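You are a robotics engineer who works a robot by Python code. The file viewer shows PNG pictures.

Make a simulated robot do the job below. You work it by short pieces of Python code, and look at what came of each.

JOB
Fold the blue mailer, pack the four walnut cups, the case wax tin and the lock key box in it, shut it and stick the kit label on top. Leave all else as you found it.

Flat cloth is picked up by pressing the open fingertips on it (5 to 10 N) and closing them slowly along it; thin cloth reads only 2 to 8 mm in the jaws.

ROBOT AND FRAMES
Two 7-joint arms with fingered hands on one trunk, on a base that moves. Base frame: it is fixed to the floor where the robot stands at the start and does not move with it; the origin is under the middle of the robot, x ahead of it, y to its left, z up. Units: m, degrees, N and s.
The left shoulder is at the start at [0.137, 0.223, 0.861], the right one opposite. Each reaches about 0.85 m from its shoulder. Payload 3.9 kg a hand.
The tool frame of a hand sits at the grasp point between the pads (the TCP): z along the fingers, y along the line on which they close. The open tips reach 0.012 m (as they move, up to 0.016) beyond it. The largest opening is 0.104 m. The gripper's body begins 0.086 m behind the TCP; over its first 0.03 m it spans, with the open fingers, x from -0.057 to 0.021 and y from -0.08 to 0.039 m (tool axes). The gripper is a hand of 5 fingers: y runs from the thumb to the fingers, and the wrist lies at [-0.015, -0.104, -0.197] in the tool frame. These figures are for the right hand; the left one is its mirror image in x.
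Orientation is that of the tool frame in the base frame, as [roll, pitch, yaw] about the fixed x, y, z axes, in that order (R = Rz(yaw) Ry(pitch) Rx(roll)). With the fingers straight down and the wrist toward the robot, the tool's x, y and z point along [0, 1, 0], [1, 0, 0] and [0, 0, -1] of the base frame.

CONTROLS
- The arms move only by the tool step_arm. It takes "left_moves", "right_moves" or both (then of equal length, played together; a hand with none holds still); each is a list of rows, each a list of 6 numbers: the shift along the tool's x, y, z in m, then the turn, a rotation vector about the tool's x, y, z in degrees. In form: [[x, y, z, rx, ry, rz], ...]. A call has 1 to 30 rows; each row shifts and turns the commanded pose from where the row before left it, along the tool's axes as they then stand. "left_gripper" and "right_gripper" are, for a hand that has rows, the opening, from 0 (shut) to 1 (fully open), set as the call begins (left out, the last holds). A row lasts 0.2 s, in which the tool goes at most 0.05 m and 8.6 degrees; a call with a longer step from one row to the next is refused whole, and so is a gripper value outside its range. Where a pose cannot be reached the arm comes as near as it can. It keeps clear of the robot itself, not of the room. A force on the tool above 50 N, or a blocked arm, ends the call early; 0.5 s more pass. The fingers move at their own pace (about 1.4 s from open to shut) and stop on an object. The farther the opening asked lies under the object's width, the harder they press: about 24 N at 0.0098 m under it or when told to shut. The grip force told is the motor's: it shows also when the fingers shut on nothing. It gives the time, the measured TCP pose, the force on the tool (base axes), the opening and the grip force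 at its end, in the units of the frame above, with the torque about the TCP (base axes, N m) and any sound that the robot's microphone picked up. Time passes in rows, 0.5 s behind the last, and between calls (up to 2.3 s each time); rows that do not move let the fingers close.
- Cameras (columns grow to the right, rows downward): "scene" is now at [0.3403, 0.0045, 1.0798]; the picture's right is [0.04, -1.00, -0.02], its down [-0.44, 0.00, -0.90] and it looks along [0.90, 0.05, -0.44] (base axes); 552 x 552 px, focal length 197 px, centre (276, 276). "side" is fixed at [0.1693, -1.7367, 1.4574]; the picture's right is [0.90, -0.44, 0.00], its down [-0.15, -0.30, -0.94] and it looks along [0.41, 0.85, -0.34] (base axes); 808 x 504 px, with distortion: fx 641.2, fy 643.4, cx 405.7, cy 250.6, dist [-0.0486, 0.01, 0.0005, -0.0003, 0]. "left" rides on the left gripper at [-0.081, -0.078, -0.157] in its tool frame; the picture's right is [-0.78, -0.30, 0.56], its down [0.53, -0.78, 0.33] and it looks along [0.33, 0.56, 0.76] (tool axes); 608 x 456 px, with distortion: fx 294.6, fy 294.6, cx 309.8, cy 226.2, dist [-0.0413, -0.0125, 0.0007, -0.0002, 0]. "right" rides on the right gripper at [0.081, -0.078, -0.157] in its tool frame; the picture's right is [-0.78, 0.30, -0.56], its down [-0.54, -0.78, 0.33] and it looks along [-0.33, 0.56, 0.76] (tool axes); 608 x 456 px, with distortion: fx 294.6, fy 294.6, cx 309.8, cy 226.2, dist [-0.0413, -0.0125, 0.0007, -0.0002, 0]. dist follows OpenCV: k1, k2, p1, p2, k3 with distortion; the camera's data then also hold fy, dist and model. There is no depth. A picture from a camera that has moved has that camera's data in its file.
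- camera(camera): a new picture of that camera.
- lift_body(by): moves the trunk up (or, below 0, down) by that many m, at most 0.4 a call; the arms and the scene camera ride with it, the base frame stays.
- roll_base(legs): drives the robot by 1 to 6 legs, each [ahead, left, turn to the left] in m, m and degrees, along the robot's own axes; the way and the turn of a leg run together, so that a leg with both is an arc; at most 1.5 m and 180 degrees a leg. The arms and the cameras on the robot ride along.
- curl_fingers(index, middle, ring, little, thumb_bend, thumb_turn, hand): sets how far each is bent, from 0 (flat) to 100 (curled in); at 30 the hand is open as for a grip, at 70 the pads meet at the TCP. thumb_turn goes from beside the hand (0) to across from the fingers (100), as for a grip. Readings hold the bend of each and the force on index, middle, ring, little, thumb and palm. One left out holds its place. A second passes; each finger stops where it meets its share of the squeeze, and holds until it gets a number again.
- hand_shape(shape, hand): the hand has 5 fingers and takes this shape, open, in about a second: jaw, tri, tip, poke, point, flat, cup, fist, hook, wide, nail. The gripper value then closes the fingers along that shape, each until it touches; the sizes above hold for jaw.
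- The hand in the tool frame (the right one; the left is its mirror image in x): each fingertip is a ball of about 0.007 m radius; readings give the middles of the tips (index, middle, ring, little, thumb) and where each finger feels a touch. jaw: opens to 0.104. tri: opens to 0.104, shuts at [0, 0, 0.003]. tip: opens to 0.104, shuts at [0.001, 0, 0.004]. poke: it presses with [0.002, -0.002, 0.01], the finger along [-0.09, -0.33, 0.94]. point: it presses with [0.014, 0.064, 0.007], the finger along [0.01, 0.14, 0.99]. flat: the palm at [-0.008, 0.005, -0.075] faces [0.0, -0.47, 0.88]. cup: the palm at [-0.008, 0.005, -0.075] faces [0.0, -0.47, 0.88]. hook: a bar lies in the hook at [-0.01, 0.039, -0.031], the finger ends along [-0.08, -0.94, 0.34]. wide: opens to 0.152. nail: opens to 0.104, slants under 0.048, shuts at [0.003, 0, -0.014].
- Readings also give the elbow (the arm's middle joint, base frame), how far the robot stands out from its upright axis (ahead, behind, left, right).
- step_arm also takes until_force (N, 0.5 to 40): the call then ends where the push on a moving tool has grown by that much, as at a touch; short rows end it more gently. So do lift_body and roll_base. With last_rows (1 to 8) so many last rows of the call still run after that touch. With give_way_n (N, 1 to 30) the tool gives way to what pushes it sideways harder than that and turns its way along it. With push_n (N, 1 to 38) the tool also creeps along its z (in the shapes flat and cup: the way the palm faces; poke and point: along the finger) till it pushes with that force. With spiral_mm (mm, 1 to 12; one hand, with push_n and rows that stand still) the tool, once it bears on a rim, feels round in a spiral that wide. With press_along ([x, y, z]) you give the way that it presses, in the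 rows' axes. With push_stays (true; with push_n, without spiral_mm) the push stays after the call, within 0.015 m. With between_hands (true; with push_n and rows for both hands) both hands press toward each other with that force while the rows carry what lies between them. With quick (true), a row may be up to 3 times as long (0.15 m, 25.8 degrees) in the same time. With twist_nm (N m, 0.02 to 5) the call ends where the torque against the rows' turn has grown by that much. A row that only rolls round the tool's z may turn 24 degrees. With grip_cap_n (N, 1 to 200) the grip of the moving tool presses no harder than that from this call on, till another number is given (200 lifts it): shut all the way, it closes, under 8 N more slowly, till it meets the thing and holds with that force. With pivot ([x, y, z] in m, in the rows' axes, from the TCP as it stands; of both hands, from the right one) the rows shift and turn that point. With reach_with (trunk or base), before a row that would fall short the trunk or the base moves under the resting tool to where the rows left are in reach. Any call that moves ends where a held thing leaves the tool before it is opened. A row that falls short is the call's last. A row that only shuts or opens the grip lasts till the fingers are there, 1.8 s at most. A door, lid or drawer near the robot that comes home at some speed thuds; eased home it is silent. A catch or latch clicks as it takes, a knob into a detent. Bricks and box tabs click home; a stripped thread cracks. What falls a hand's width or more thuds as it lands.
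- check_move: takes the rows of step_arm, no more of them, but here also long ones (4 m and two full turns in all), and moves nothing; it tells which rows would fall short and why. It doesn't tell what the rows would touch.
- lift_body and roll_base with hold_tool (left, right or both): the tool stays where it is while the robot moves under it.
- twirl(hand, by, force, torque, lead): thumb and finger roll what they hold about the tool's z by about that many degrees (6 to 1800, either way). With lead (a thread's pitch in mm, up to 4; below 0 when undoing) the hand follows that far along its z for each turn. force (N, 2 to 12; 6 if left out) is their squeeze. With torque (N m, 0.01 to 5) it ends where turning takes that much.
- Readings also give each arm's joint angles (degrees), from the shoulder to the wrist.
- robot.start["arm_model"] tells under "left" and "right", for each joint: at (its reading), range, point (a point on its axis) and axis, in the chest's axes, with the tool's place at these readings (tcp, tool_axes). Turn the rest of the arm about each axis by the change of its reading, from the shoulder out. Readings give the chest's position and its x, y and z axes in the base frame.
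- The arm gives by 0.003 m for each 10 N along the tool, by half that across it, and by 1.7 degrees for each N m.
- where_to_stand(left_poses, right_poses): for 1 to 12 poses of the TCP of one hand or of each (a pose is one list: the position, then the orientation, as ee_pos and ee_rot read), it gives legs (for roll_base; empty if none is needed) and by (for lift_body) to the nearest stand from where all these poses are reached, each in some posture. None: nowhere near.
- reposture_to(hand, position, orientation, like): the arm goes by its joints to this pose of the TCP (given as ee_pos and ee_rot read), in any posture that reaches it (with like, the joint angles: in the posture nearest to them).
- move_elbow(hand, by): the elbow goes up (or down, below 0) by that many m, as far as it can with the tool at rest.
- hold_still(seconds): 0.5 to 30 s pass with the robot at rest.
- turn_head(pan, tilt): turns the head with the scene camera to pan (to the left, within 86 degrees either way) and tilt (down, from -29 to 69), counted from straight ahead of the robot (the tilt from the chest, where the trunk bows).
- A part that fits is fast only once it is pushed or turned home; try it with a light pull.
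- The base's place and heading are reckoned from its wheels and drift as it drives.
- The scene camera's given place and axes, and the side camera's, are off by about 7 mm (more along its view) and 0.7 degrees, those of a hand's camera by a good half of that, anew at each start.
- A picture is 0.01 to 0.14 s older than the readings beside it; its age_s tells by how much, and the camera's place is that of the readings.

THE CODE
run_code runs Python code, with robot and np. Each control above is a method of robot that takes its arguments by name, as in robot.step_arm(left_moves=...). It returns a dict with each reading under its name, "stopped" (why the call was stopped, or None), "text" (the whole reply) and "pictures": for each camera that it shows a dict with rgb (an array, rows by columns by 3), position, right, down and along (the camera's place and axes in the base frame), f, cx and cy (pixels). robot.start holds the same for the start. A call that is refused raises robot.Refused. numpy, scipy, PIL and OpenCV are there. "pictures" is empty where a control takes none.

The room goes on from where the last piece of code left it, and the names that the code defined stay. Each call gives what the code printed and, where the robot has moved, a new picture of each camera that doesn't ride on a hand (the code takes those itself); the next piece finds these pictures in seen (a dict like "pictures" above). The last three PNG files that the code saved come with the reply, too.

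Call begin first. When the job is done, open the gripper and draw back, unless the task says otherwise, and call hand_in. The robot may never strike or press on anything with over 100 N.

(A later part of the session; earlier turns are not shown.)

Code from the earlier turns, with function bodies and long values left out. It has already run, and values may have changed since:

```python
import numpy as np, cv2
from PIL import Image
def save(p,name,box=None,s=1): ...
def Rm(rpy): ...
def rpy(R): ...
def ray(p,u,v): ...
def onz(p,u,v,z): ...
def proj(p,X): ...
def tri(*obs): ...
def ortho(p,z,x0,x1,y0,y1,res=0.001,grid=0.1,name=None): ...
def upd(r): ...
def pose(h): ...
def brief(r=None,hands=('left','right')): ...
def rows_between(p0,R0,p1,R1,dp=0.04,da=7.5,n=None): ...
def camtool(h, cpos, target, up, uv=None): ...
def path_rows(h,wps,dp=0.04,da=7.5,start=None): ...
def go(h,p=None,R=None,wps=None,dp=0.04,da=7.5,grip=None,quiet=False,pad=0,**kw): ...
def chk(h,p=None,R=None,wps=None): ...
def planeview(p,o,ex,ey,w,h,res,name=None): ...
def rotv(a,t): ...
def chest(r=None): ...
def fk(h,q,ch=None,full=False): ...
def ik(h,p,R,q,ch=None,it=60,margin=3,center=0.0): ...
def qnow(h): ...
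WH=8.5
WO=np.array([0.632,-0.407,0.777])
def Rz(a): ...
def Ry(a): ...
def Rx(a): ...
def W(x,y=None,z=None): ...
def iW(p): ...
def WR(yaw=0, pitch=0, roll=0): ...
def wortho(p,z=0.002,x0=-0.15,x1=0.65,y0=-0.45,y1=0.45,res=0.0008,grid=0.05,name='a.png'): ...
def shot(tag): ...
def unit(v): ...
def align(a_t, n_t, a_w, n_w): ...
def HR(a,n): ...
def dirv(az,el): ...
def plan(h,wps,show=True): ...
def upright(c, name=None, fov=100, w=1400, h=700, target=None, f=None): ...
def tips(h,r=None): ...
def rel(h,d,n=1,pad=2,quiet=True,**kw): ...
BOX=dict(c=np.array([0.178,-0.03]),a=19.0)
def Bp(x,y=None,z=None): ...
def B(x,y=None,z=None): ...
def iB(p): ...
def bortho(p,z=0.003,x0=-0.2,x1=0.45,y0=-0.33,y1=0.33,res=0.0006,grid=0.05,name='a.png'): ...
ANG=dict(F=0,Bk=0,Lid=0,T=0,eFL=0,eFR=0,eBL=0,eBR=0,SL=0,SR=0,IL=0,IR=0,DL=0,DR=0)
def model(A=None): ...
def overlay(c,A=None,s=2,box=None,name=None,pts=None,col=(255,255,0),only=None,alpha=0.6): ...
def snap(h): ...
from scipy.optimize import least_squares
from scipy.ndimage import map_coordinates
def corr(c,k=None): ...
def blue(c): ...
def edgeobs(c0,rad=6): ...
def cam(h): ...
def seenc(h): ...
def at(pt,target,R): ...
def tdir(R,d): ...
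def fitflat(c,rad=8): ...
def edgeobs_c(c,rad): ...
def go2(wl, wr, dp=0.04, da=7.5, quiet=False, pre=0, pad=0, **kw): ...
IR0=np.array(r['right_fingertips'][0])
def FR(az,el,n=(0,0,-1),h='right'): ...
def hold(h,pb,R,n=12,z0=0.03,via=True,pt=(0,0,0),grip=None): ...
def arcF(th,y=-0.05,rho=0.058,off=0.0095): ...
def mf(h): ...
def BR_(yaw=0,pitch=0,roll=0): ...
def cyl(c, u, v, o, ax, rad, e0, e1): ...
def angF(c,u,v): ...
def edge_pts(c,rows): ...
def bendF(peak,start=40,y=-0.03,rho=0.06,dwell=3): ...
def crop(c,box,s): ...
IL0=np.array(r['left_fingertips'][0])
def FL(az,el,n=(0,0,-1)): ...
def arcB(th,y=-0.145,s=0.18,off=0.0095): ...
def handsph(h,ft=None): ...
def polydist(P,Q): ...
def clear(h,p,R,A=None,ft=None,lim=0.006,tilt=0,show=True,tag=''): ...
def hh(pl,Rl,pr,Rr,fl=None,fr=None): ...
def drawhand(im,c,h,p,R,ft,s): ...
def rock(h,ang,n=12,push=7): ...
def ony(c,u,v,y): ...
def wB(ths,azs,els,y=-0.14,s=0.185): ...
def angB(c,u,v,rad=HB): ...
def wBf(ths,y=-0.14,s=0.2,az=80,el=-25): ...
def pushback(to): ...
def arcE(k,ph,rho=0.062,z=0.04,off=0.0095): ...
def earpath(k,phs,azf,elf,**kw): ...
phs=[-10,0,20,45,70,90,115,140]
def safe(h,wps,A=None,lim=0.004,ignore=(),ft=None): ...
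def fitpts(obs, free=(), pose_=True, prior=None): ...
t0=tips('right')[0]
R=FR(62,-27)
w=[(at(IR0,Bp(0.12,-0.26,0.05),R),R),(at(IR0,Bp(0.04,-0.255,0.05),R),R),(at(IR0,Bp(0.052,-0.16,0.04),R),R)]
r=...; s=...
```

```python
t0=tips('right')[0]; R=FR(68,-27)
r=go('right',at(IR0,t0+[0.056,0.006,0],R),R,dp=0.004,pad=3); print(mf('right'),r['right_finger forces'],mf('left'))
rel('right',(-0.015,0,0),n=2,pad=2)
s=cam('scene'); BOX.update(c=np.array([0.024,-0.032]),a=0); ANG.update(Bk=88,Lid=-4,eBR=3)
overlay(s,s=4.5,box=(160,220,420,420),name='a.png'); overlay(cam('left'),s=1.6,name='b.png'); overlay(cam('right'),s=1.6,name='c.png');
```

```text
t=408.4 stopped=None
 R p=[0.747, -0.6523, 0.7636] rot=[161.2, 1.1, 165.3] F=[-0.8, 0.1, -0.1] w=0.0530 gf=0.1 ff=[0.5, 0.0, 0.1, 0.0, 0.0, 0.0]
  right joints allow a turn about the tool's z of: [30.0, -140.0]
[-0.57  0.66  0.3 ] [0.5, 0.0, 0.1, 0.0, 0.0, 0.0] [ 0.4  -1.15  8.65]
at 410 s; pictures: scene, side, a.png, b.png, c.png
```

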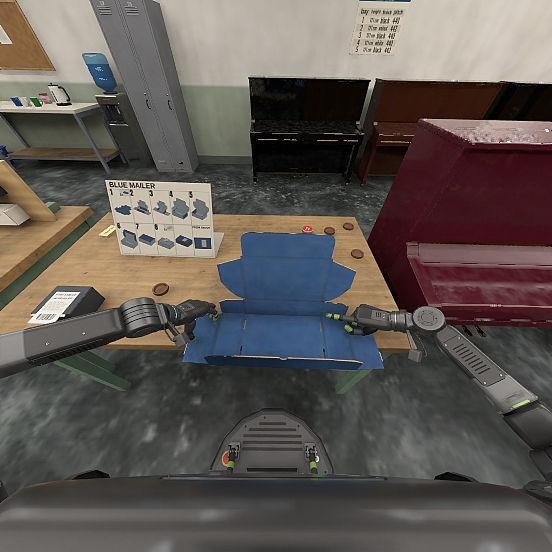

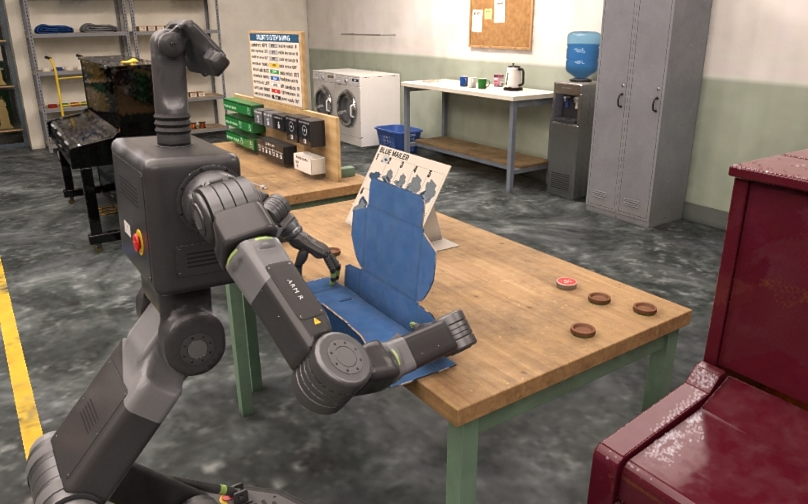

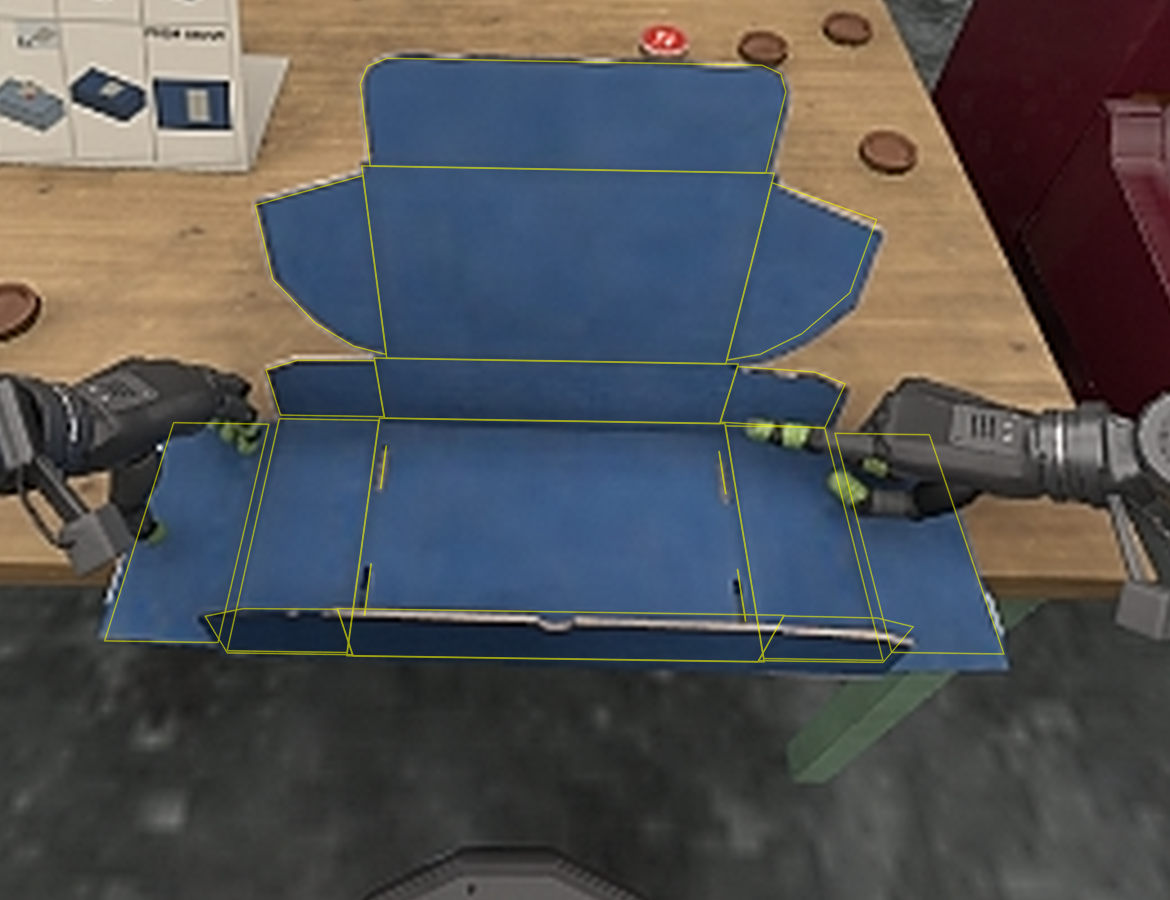

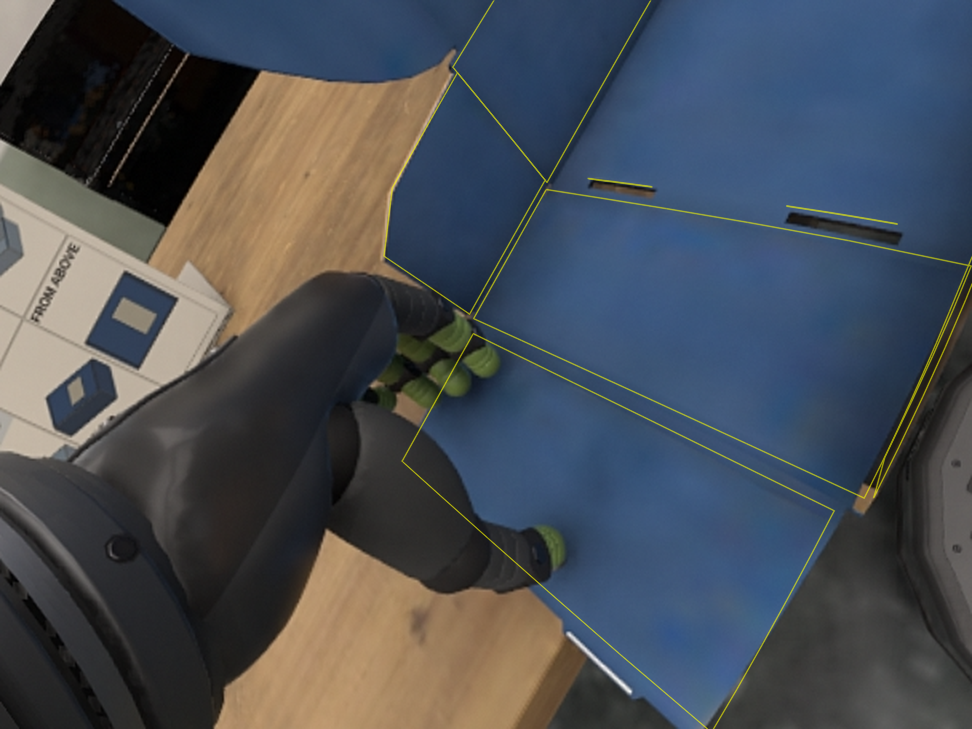

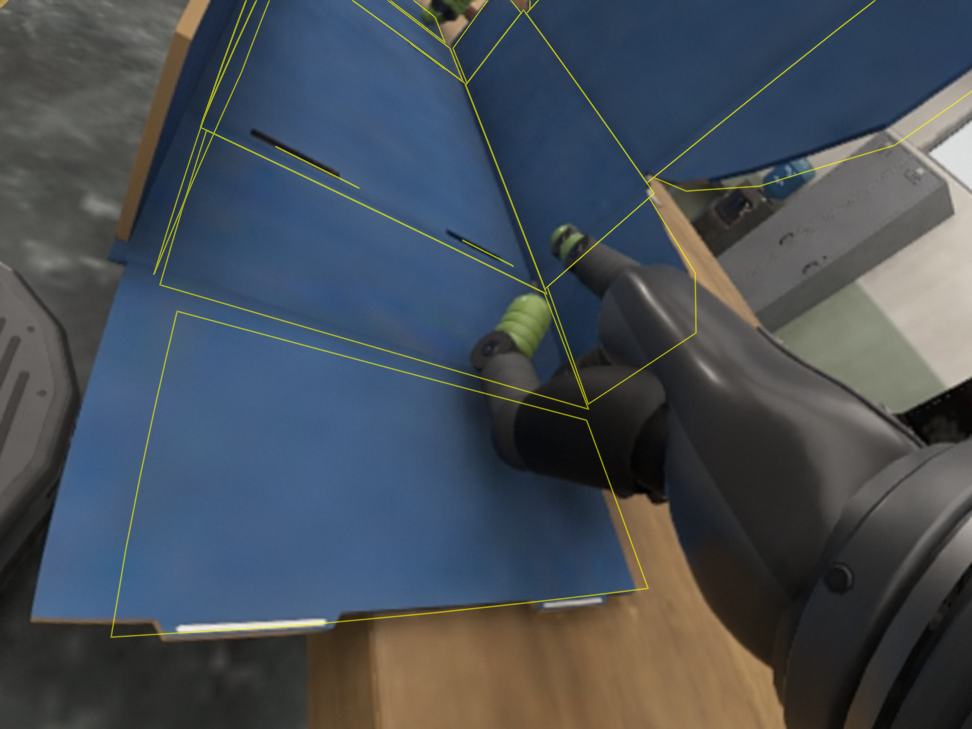

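```python
BOX.update(c=np.array([0.020,-0.030]),a=-0.9)
rel('left',(0,0.003,0.03),n=3,pad=0)
go('left',B(0.0,0.29,0.12),BR_(-45,10),quiet=True)
def pt0(h):
    upd(robot.hand_shape(shape='point',hand=h))
    upd(robot.curl_fingers(index=0,middle=100,ring=100,little=100,thumb_bend=100,thumb_turn=63,hand=h)); r=upd(robot.hold_still(seconds=0.7)); print(h,r[h+'_fingertips'])
pt0('left')
RL=FL(-66,-27); RR=FR(66,-27)
w=[(at(IL0,Bp(0.03,0.23,0.10),RL),RL),(at(IL0,Bp(0.062,0.155,0.04),RL),RL)]
plan('left',w)
if safe('left',w):
    go('left',wps=w,dp=0.025); print(qnow('left'))
    go2([(at(IL0,(0.142,0.125,0.035),RL),RL)],[(at(IR0,(0.142,-0.185,0.035),RR),RR)],dp=0.005,pad=2)
    go2([(at(IL0,(0.11,0.14,0.05),RL),RL),(at(IL0,(0.06,0.22,0.16),RL),RL)],[(at(IR0,(0.11,-0.2,0.05),RR),RR),(at(IR0,(0.08,-0.30,0.12),RR),RR)],quiet=True)
    BOX.update(c=np.array([0.062,-0.030]),a=0)
    s=cam('scene'); overlay(s,s=4.5,box=(160,210,420,400),name='a.png'); overlay(cam('left'),s=1.6,name='b.png'); overlay(cam('right'),s=1.6,name='c.png')
```

```text
left [[-0.0121, 0.096, -0.0243], [0.0097, -0.0068, -0.0574], [0.0243, -0.0088, -0.0638], [0.0368, -0.0082, -0.0672], [-0.0227, 0.036, -0.0354]]
 q [ 55.  82. -82. 107. 141. -32. -86.] err 0.000 elbow [-0.274  0.543  0.34 ] wrist [-0.029  0.432  0.201]
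 q [ 55.  67. -88. 102. 132. -21. -78.] err 0.000 elbow [-0.21   0.515  0.289] wrist [0.002 0.356 0.141]
t=419.4 stopped=None
 L p=[0.6611, -0.1973, 0.7679] rot=[161.4, -0.5, 33.9] F=[-0.2, 0.2, -0.4] w=0.0467 gf=0.0 ff=[0.0, 0.0, 0.1, 0.1, 0.1, 0.1]
  left joints allow a turn about the tool's z of: [170.0, -60.0]
[ 55.2  66.9 -88.  102.3 133.2 -20.9 -79.3]
t=423.2 stopped=None
 L p=[0.7181, -0.1857, 0.7599] rot=[161.9, -0.7, 33.9] F=[0.4, 0.3, -0.2] w=0.0472 gf=0.9 ff=[0.2, 0.0, 0.0, 0.0, 0.1, 0.1]
 R p=[0.7887, -0.6557, 0.7595] rot=[161.5, 0.7, 163.0] F=[-0.6, -0.6, 0.0] w=0.0539 gf=0.1 ff=[0.0, 0.0, 0.0, 0.0, 0.0, 0.0]
  left joints allow a turn about the tool's z of: [140.0, -20.0] | right joints allow a turn about the tool's z of: [180.0, -130.0]
at 425 s; pictures: scene, side, a.png, b.png, c.png
```

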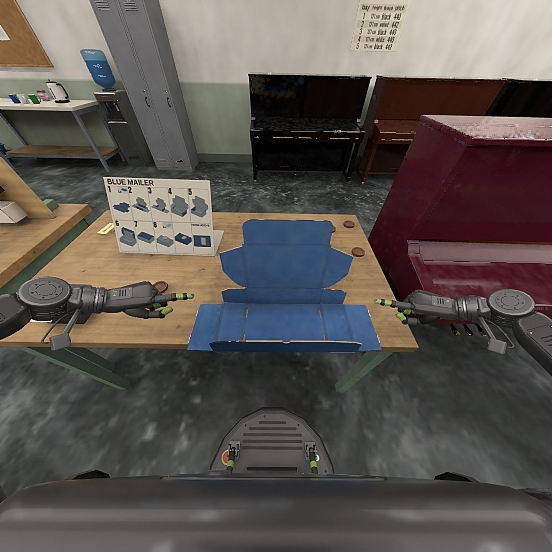

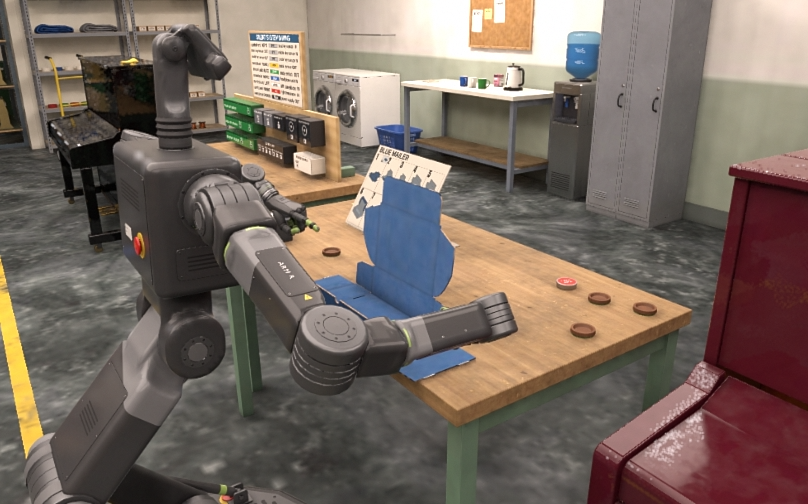

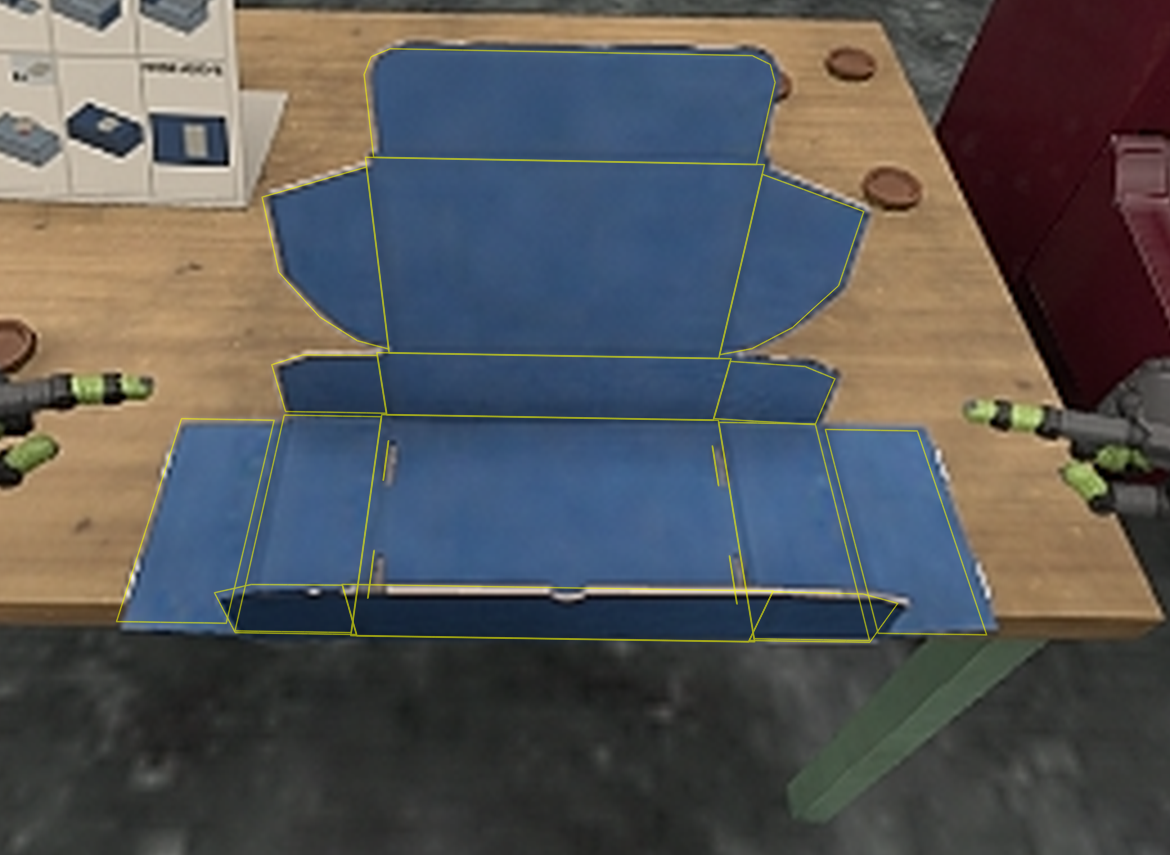

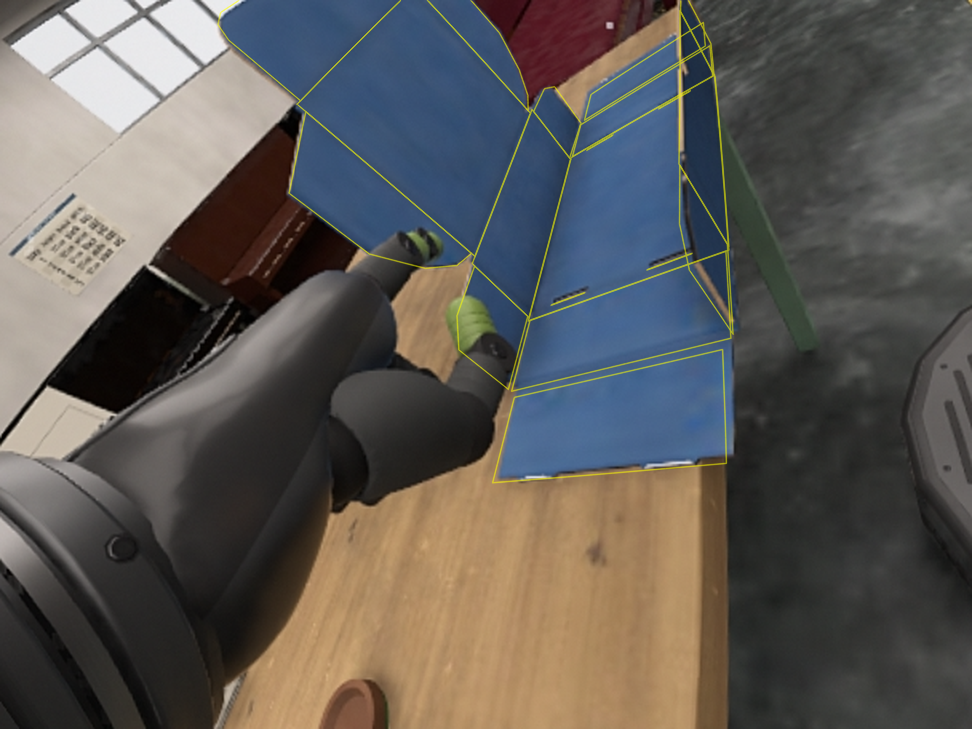

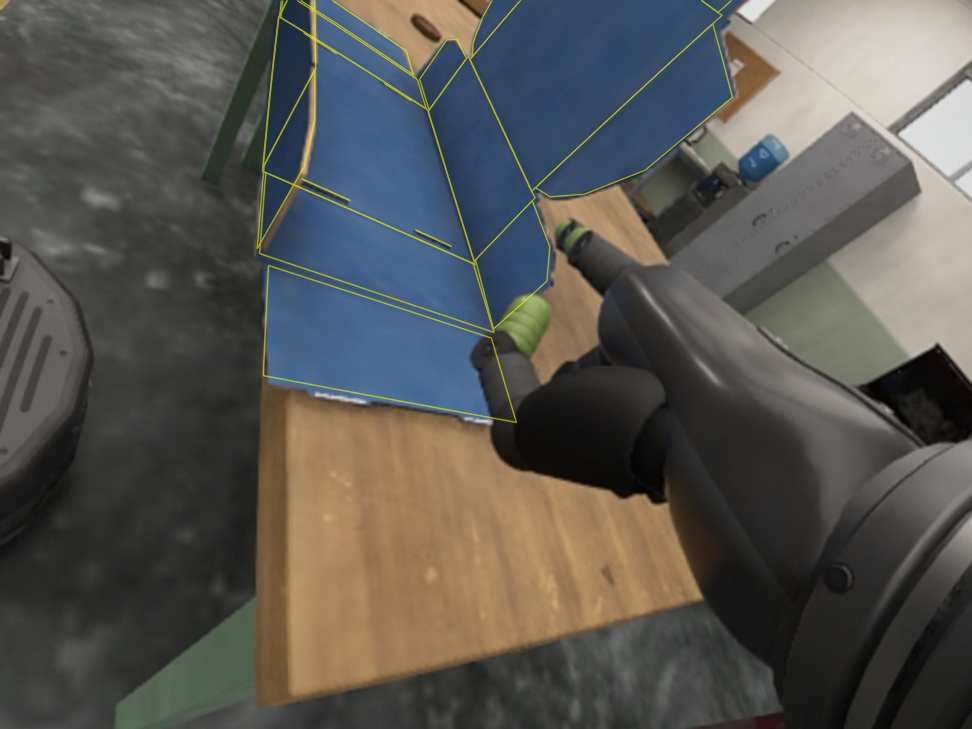

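```python
from scipy.optimize import minimize
from scipy.ndimage import gaussian_filter
def fitslots(cs,slots=('La','Lb','Ra','Rb'),rng=0.008):
    Bs=[gaussian_filter(blue(c),0.6) for c in cs]; M=model(); on=[];o1=[];o2=[];e=[]
    for k in slots:
        a,b=M['slot'+k]; P=np.linspace(a,b,14)[1:-1]; P[:,2]=0.0025; on.append(P); e.append(np.array([a-[0.003,0,0],a-[0.0045,0,0],b+[0.003,0,0],b+[0.0045,0,0]]))
    on=np.concatenate(on); e=np.concatenate(e); P=np.concatenate([on,on+[0,0.006,0],on-[0,0.006,0],e]); n=len(on)
    def sc(x):
        t=0
        for c,Bm in zip(cs,Bs):
            uv=proj(c,W(np.r_[x[:2],0]+P@Rz(x[2]).T)); v=map_coordinates(Bm,[uv[:,1],uv[:,0]],order=1,cval=0)
            t+=np.clip(np.minimum(v[n:2*n],v[2*n:3*n])-v[:n],0,None).sum()
        return -t
    x0=np.r_[BOX['c'],BOX['a']]; best=min(((sc(x0+[i,j,k]),(i,j,k)) for i in np.linspace(-rng,rng,9) for j in np.linspace(-rng,rng,11) for k in (-2,-1,0,1,2)))
    x=x0+best[1]; so=minimize(sc,x,method='Nelder-Mead',options=dict(initial_simplex=np.vstack([x,x+np.diag([.0015,.001,.5])])))
    BOX.update(c=so.x[:2],a=float(so.x[2])); print('slots',BOX,round(-so.fun))
def views(box=(160,210,420,400),A=None,fit=False,**kw):
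    cs=[cam('scene'),cam('left'),cam('right')]
    if fit: fitslots(cs,**kw)
    overlay(cs[0],A,s=4.2,box=box,name='a.png'); Image.fromarray(np.hstack([overlay(cs[1],A,s=1.25),overlay(cs[2],A,s=1.25)])).save('b.png'); return cs
ANG.update(Bk=87,Lid=-4,eBR=0,DR=2)
fitslots([cam('scene'),cam('left'),cam('right')])
AZB=([0,45,90,140],[100,95,80,65]); ELB=([0,45,90,140],[-42,-42,-42,-45])
w=earpath('eBR',phs,AZB,ELB,z=0.02); plan('right',w[::3])
for (p_,R_),ph in zip(w,phs): clear('right',p_,R_,dict(eBR=max(ph,0)),tag=ph,lim=0.008)
```

```text
slots {'c': array([ 0.0623, -0.0339]), 'a': 0.5199243948246395} 2125
 q [  64.   27.  -43.   24.   89.  -93. -112.] err 0.000 elbow [-0.057 -0.362  0.248] wrist [ 0.23  -0.428  0.178]
 q [ 45.  43. -37.  63.  94. -86. -91.] err 0.000 elbow [-0.147 -0.438  0.203] wrist [ 0.155 -0.424  0.178]
 q [ 27.  52. -35.  99.  84. -63. -51.] err 0.000 elbow [-0.226 -0.478  0.193] wrist [ 0.049 -0.351  0.184]
-10 []
0 ['eBR-indextip -0', 'eBR-index 0']
20 ['eBR-indextip -1', 'eBR-index 3']
45 ['eBR-indextip -1', 'eBR-index 6']
70 ['eBR-indextip -1']
90 ['eBR-indextip -1']
115 ['eBR-indextip -0']
140 ['eBR-indextip 0']
at 425 s; pictures: none, as the robot has not moved
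```

```python
def drive(legs,fit=True,**kw):
    r=upd(robot.roll_base(legs=legs,**kw)); print('base',r['robot x, y, heading'],r['stopped'])
    if fit:
        old=dict(BOX); fitslots([cam('scene'),cam('left'),cam('right')]); d=BOX['c']-old['c']; print('shift',d); WO[:2]+=(Rz(WH)@np.r_[d,0])[:2]; BOX['c']=old['c']
drive([[0.05,0,0]])
upd(robot.hand_shape(shape='jaw',hand='left'))
RLv=BR_(-85,0.7)
w=[(B(-0.02,0.14,0.13),RLv),(B(-0.012,0.025,0.13),RLv),(B(-0.012,0.025,0.03),RLv)]
plan('left',w)
if safe('left',w):
    go('left',wps=w[:2],grip=1.0,quiet=True); hold('left',(-0.012,0.025),RLv,24,via=False)
    cs=views(fit=True)
```

```text
base [0.3364, -0.4566, 8.5] None
slots {'c': array([ 0.0603, -0.0342]), 'a': 0.5249032715318933} 2018
shift [-0.002  -0.0002]
 q [ 76.  57. -81. 126.  92. -55. -21.] err 0.000 elbow [-0.088  0.486  0.324] wrist [0.046 0.214 0.326]
 q [ 78.  35. -84. 119.  80. -56.  -3.] err 0.000 elbow [-0.005  0.395  0.311] wrist [0.055 0.099 0.326]
 q [ 68.  35. -90. 113.  70. -47.  -7.] err 0.000 elbow [-0.019  0.391  0.261] wrist [0.055 0.099 0.226]
t=436.7 stopped=None
 L p=[0.6812, -0.4121, 0.7912] rot=[177.8, -0.5, 14.3] F=[-1.8, 3.1, 23.6] w=0.0980 gf=0.1 ff=[0.0, 16.0, 0.0, 0.1, 8.4, 0.0]
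  left joints allow a turn about the tool's z of: [180.0, -100.0]
[[0.051, -0.0711, 0.0092], [0.0673, -0.0666, 0.009], [0.0833, -0.0675, 0.0134], [0.0995, -0.0636, 0.0321], [0.0441, 0.0496, 0.0079]]
slots {'c': array([ 0.0615, -0.0352]), 'a': 0.5653605878655366} 1813
at 437 s; pictures: scene, side, a.png, b.png
```

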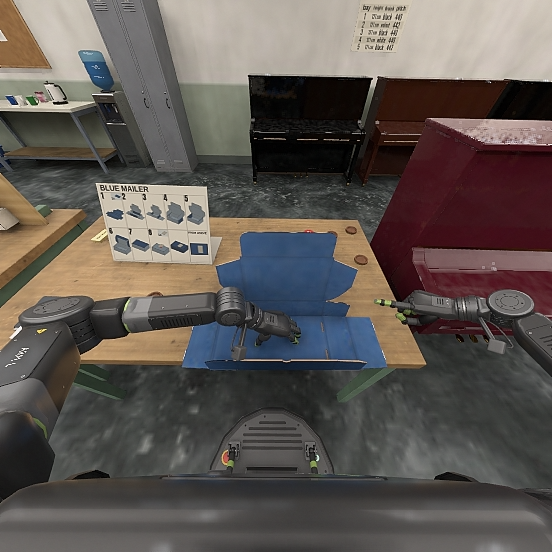

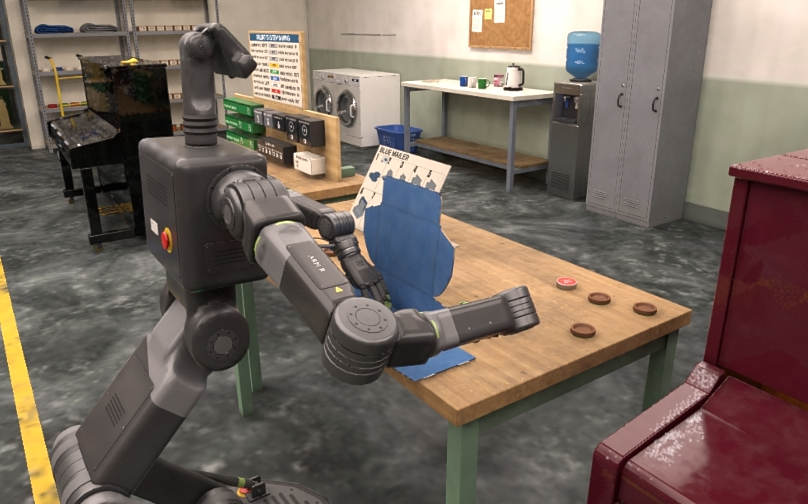

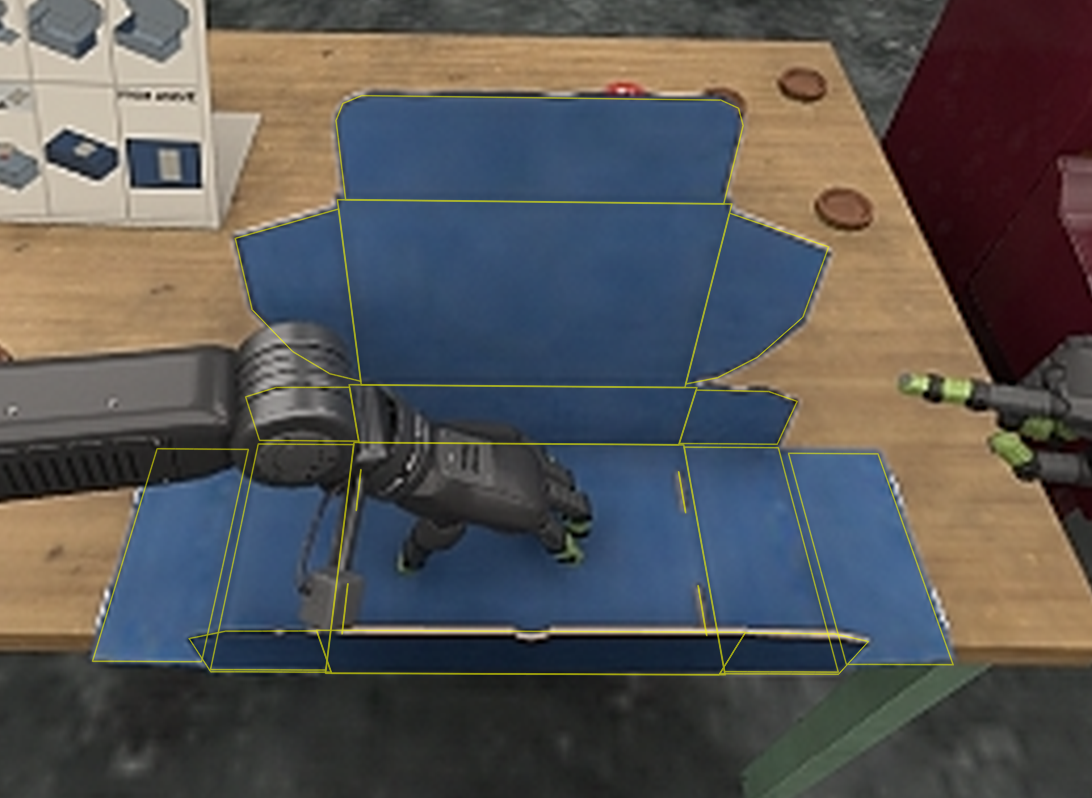

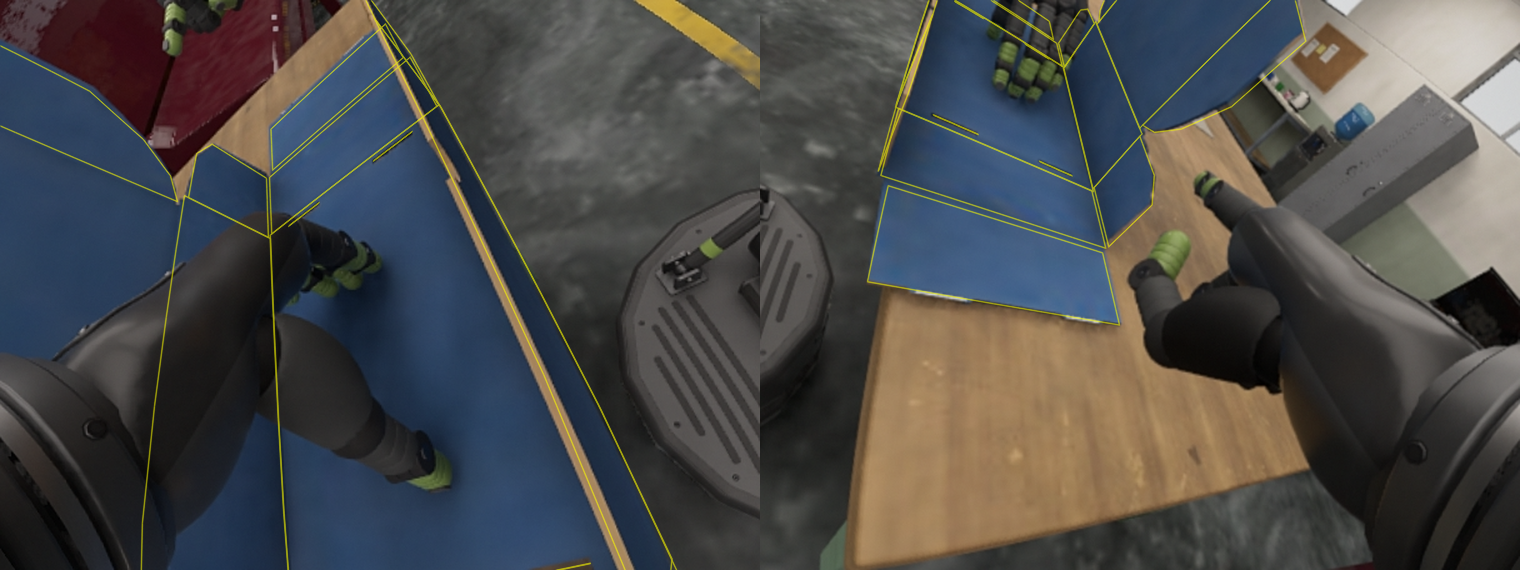

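```python
AZB=([0,45,90,140],[104,97,80,65])
def earsteps(k,seq,AZ,EL,fmax=4.0,**kw):
    h='left' if k[2]=='L' else 'right'
    for a,b in zip(seq[:-1],seq[1:]):
        n=max(2,int(abs(b-a)/6)); r=go(h,wps=earpath(k,np.linspace(a,b,n+1)[1:],AZ,EL,**kw),dp=0.012,pad=2,quiet=True)
        ff=r[h+'_finger forces']; print(b,mf(h),ff,r['stopped'],'out of reach' in r['text'])
        if max(ff)>fmax or r['stopped']: return False
    return True
w0=earpath('eBR',[-12],AZB,ELB,z=0.018)[0]; R=w0[1]
app=[(at(IR0,Bp(0.115,-0.25,0.05),R),R),w0]
plan('right',app)
if safe('right',app):
    go('right',wps=app,dp=0.025); print(iB(W(tips('right')[0])))
    earsteps('eBR',[-12,10,25,45],AZB,ELB,z=0.018,fmax=3)
    cs=views(A=dict(eBR=45))
```

```text
q [  60.   37.  -41.   36.   91. -100. -112.] err 0.000 elbow [-0.041 -0.415  0.246] wrist [ 0.251 -0.485  0.208]
 q [  53.   36.  -40.   48.   91.  -94. -104.] err 0.000 elbow [-0.054 -0.407  0.215] wrist [ 0.246 -0.424  0.176]
t=439.1 stopped=None
 R p=[0.8813, -0.6853, 0.7657] rot=[176.7, 1.0, -158.0] F=[0.2, 0.1, 0.2] w=0.0543 gf=0.1 ff=[0.0, 0.1, 0.0, 0.1, 0.0, 0.0]
  right joints allow a turn about the tool's z of: [300.0, -70.0]
[ 0.1097 -0.1857  0.0178]
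10 [ 0.07 -0.    0.03] [0.3, 0.1, 0.0, 0.0, 0.0, 0.0] None False
25 [ 0.98 -0.39 -0.16] [1.0, 0.1, 0.1, 0.0, 0.0, 0.0] None False
45 [ 0.6  -0.68 -0.29] [1.1, 0.1, 0.2, 0.1, 0.0, 0.1] None False
at 446 s; pictures: scene, side, a.png, b.png
```

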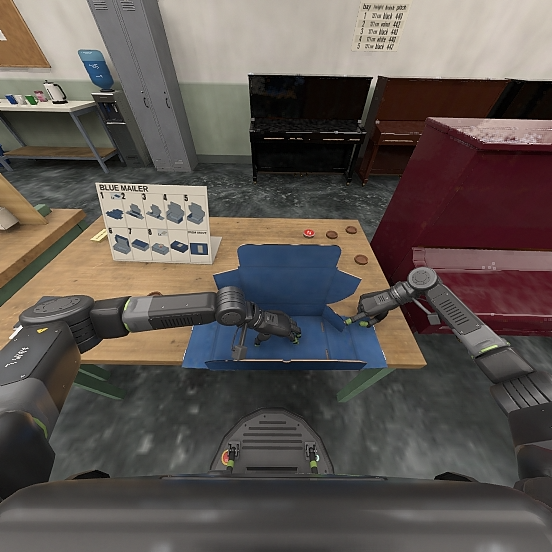

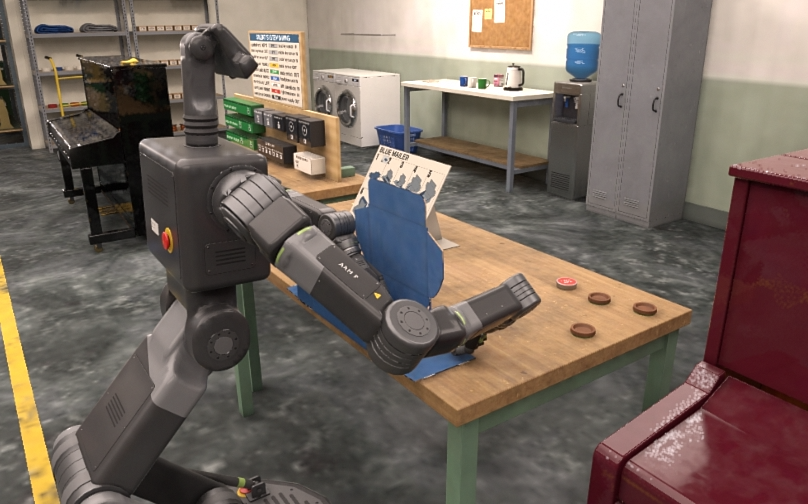

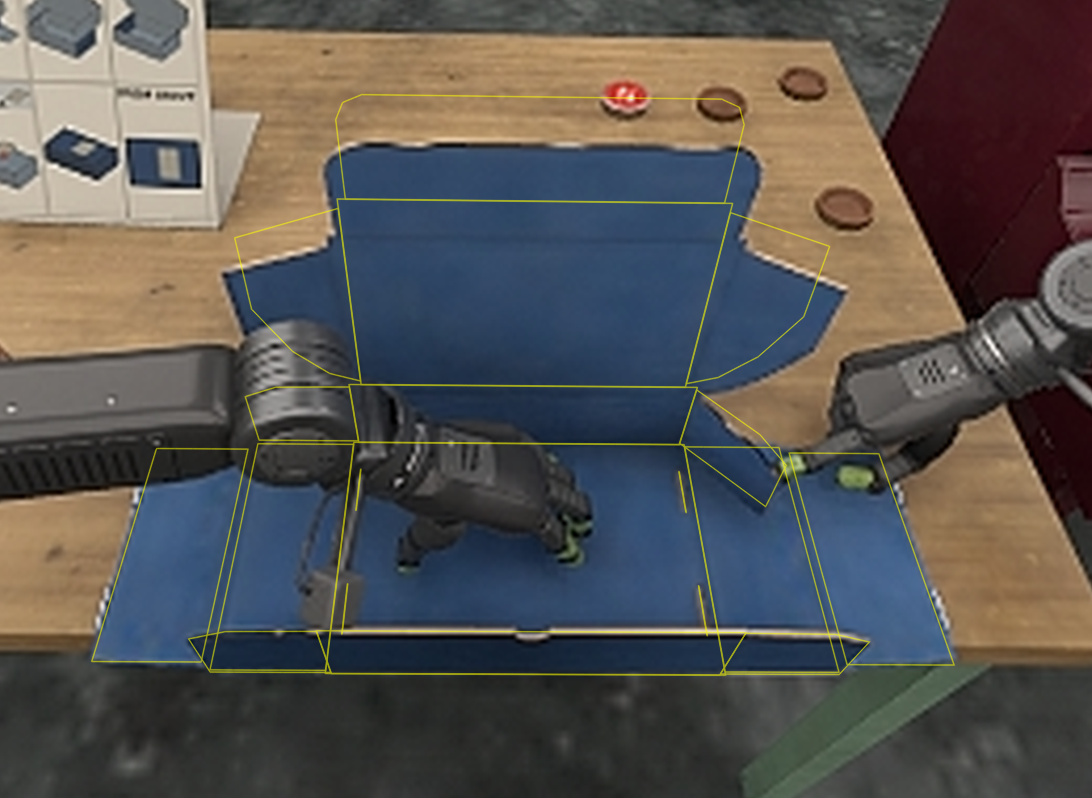

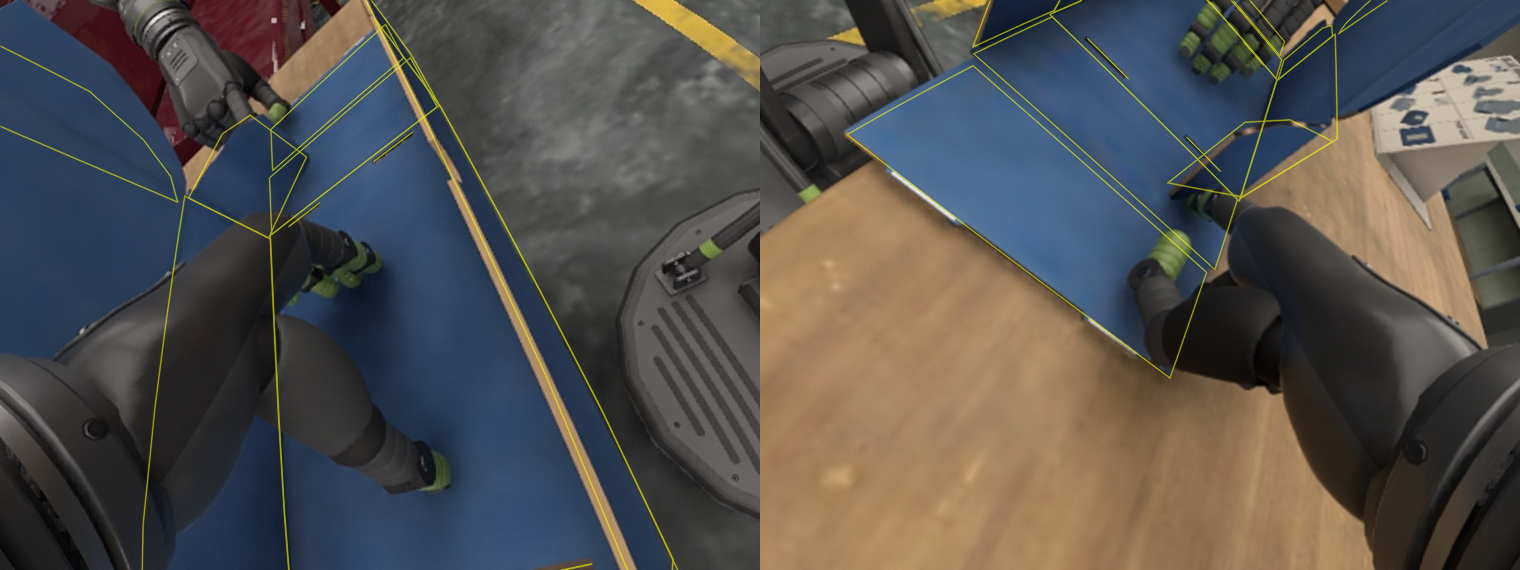

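```python
ANG.update(Bk=92,Lid=-3)
w=earpath('eBR',[140],AZB,ELB,z=0.018)[0]; print(hh(*pose('left'),*w)); clear('right',*w,dict(eBR=140),lim=0.01)
if earsteps('eBR',[45,80,115,140],AZB,ELB,z=0.018,fmax=3):
    s1=cam('scene'); c1=cam('left')
    earsteps('eBR',[140,65],AZB,ELB,z=0.018)
    cs=views(A=dict(eBR=90))
    Image.fromarray(np.hstack([overlay(s1,dict(eBR=140),s=5,box=(270,280,390,390)),overlay(c1,dict(eBR=140),s=1.25)[:550]])).save('c.png')
```

```text
(45, 'ringtip', 'indextip')
 ['base-indextip 8', 'eBR-indextip -2', 'eBR-index 6']
80 [-0.06 -0.75  0.16] [0.6, 0.1, 0.1, 0.1, 0.0, 0.1] None False
115 [-0.57 -0.96 -0.21] [0.8, 0.1, 0.1, 0.0, 0.0, 0.0] None False
140 [-1.3  -1.94  0.49] [1.0, 0.0, 0.0, 0.0, 0.0, 0.0] None False
65 [-0.21 -0.4   0.05] [0.1, 0.0, 0.1, 0.1, 0.1, 0.0] None False
at 461 s; pictures: scene, side, a.png, b.png, c.png
```

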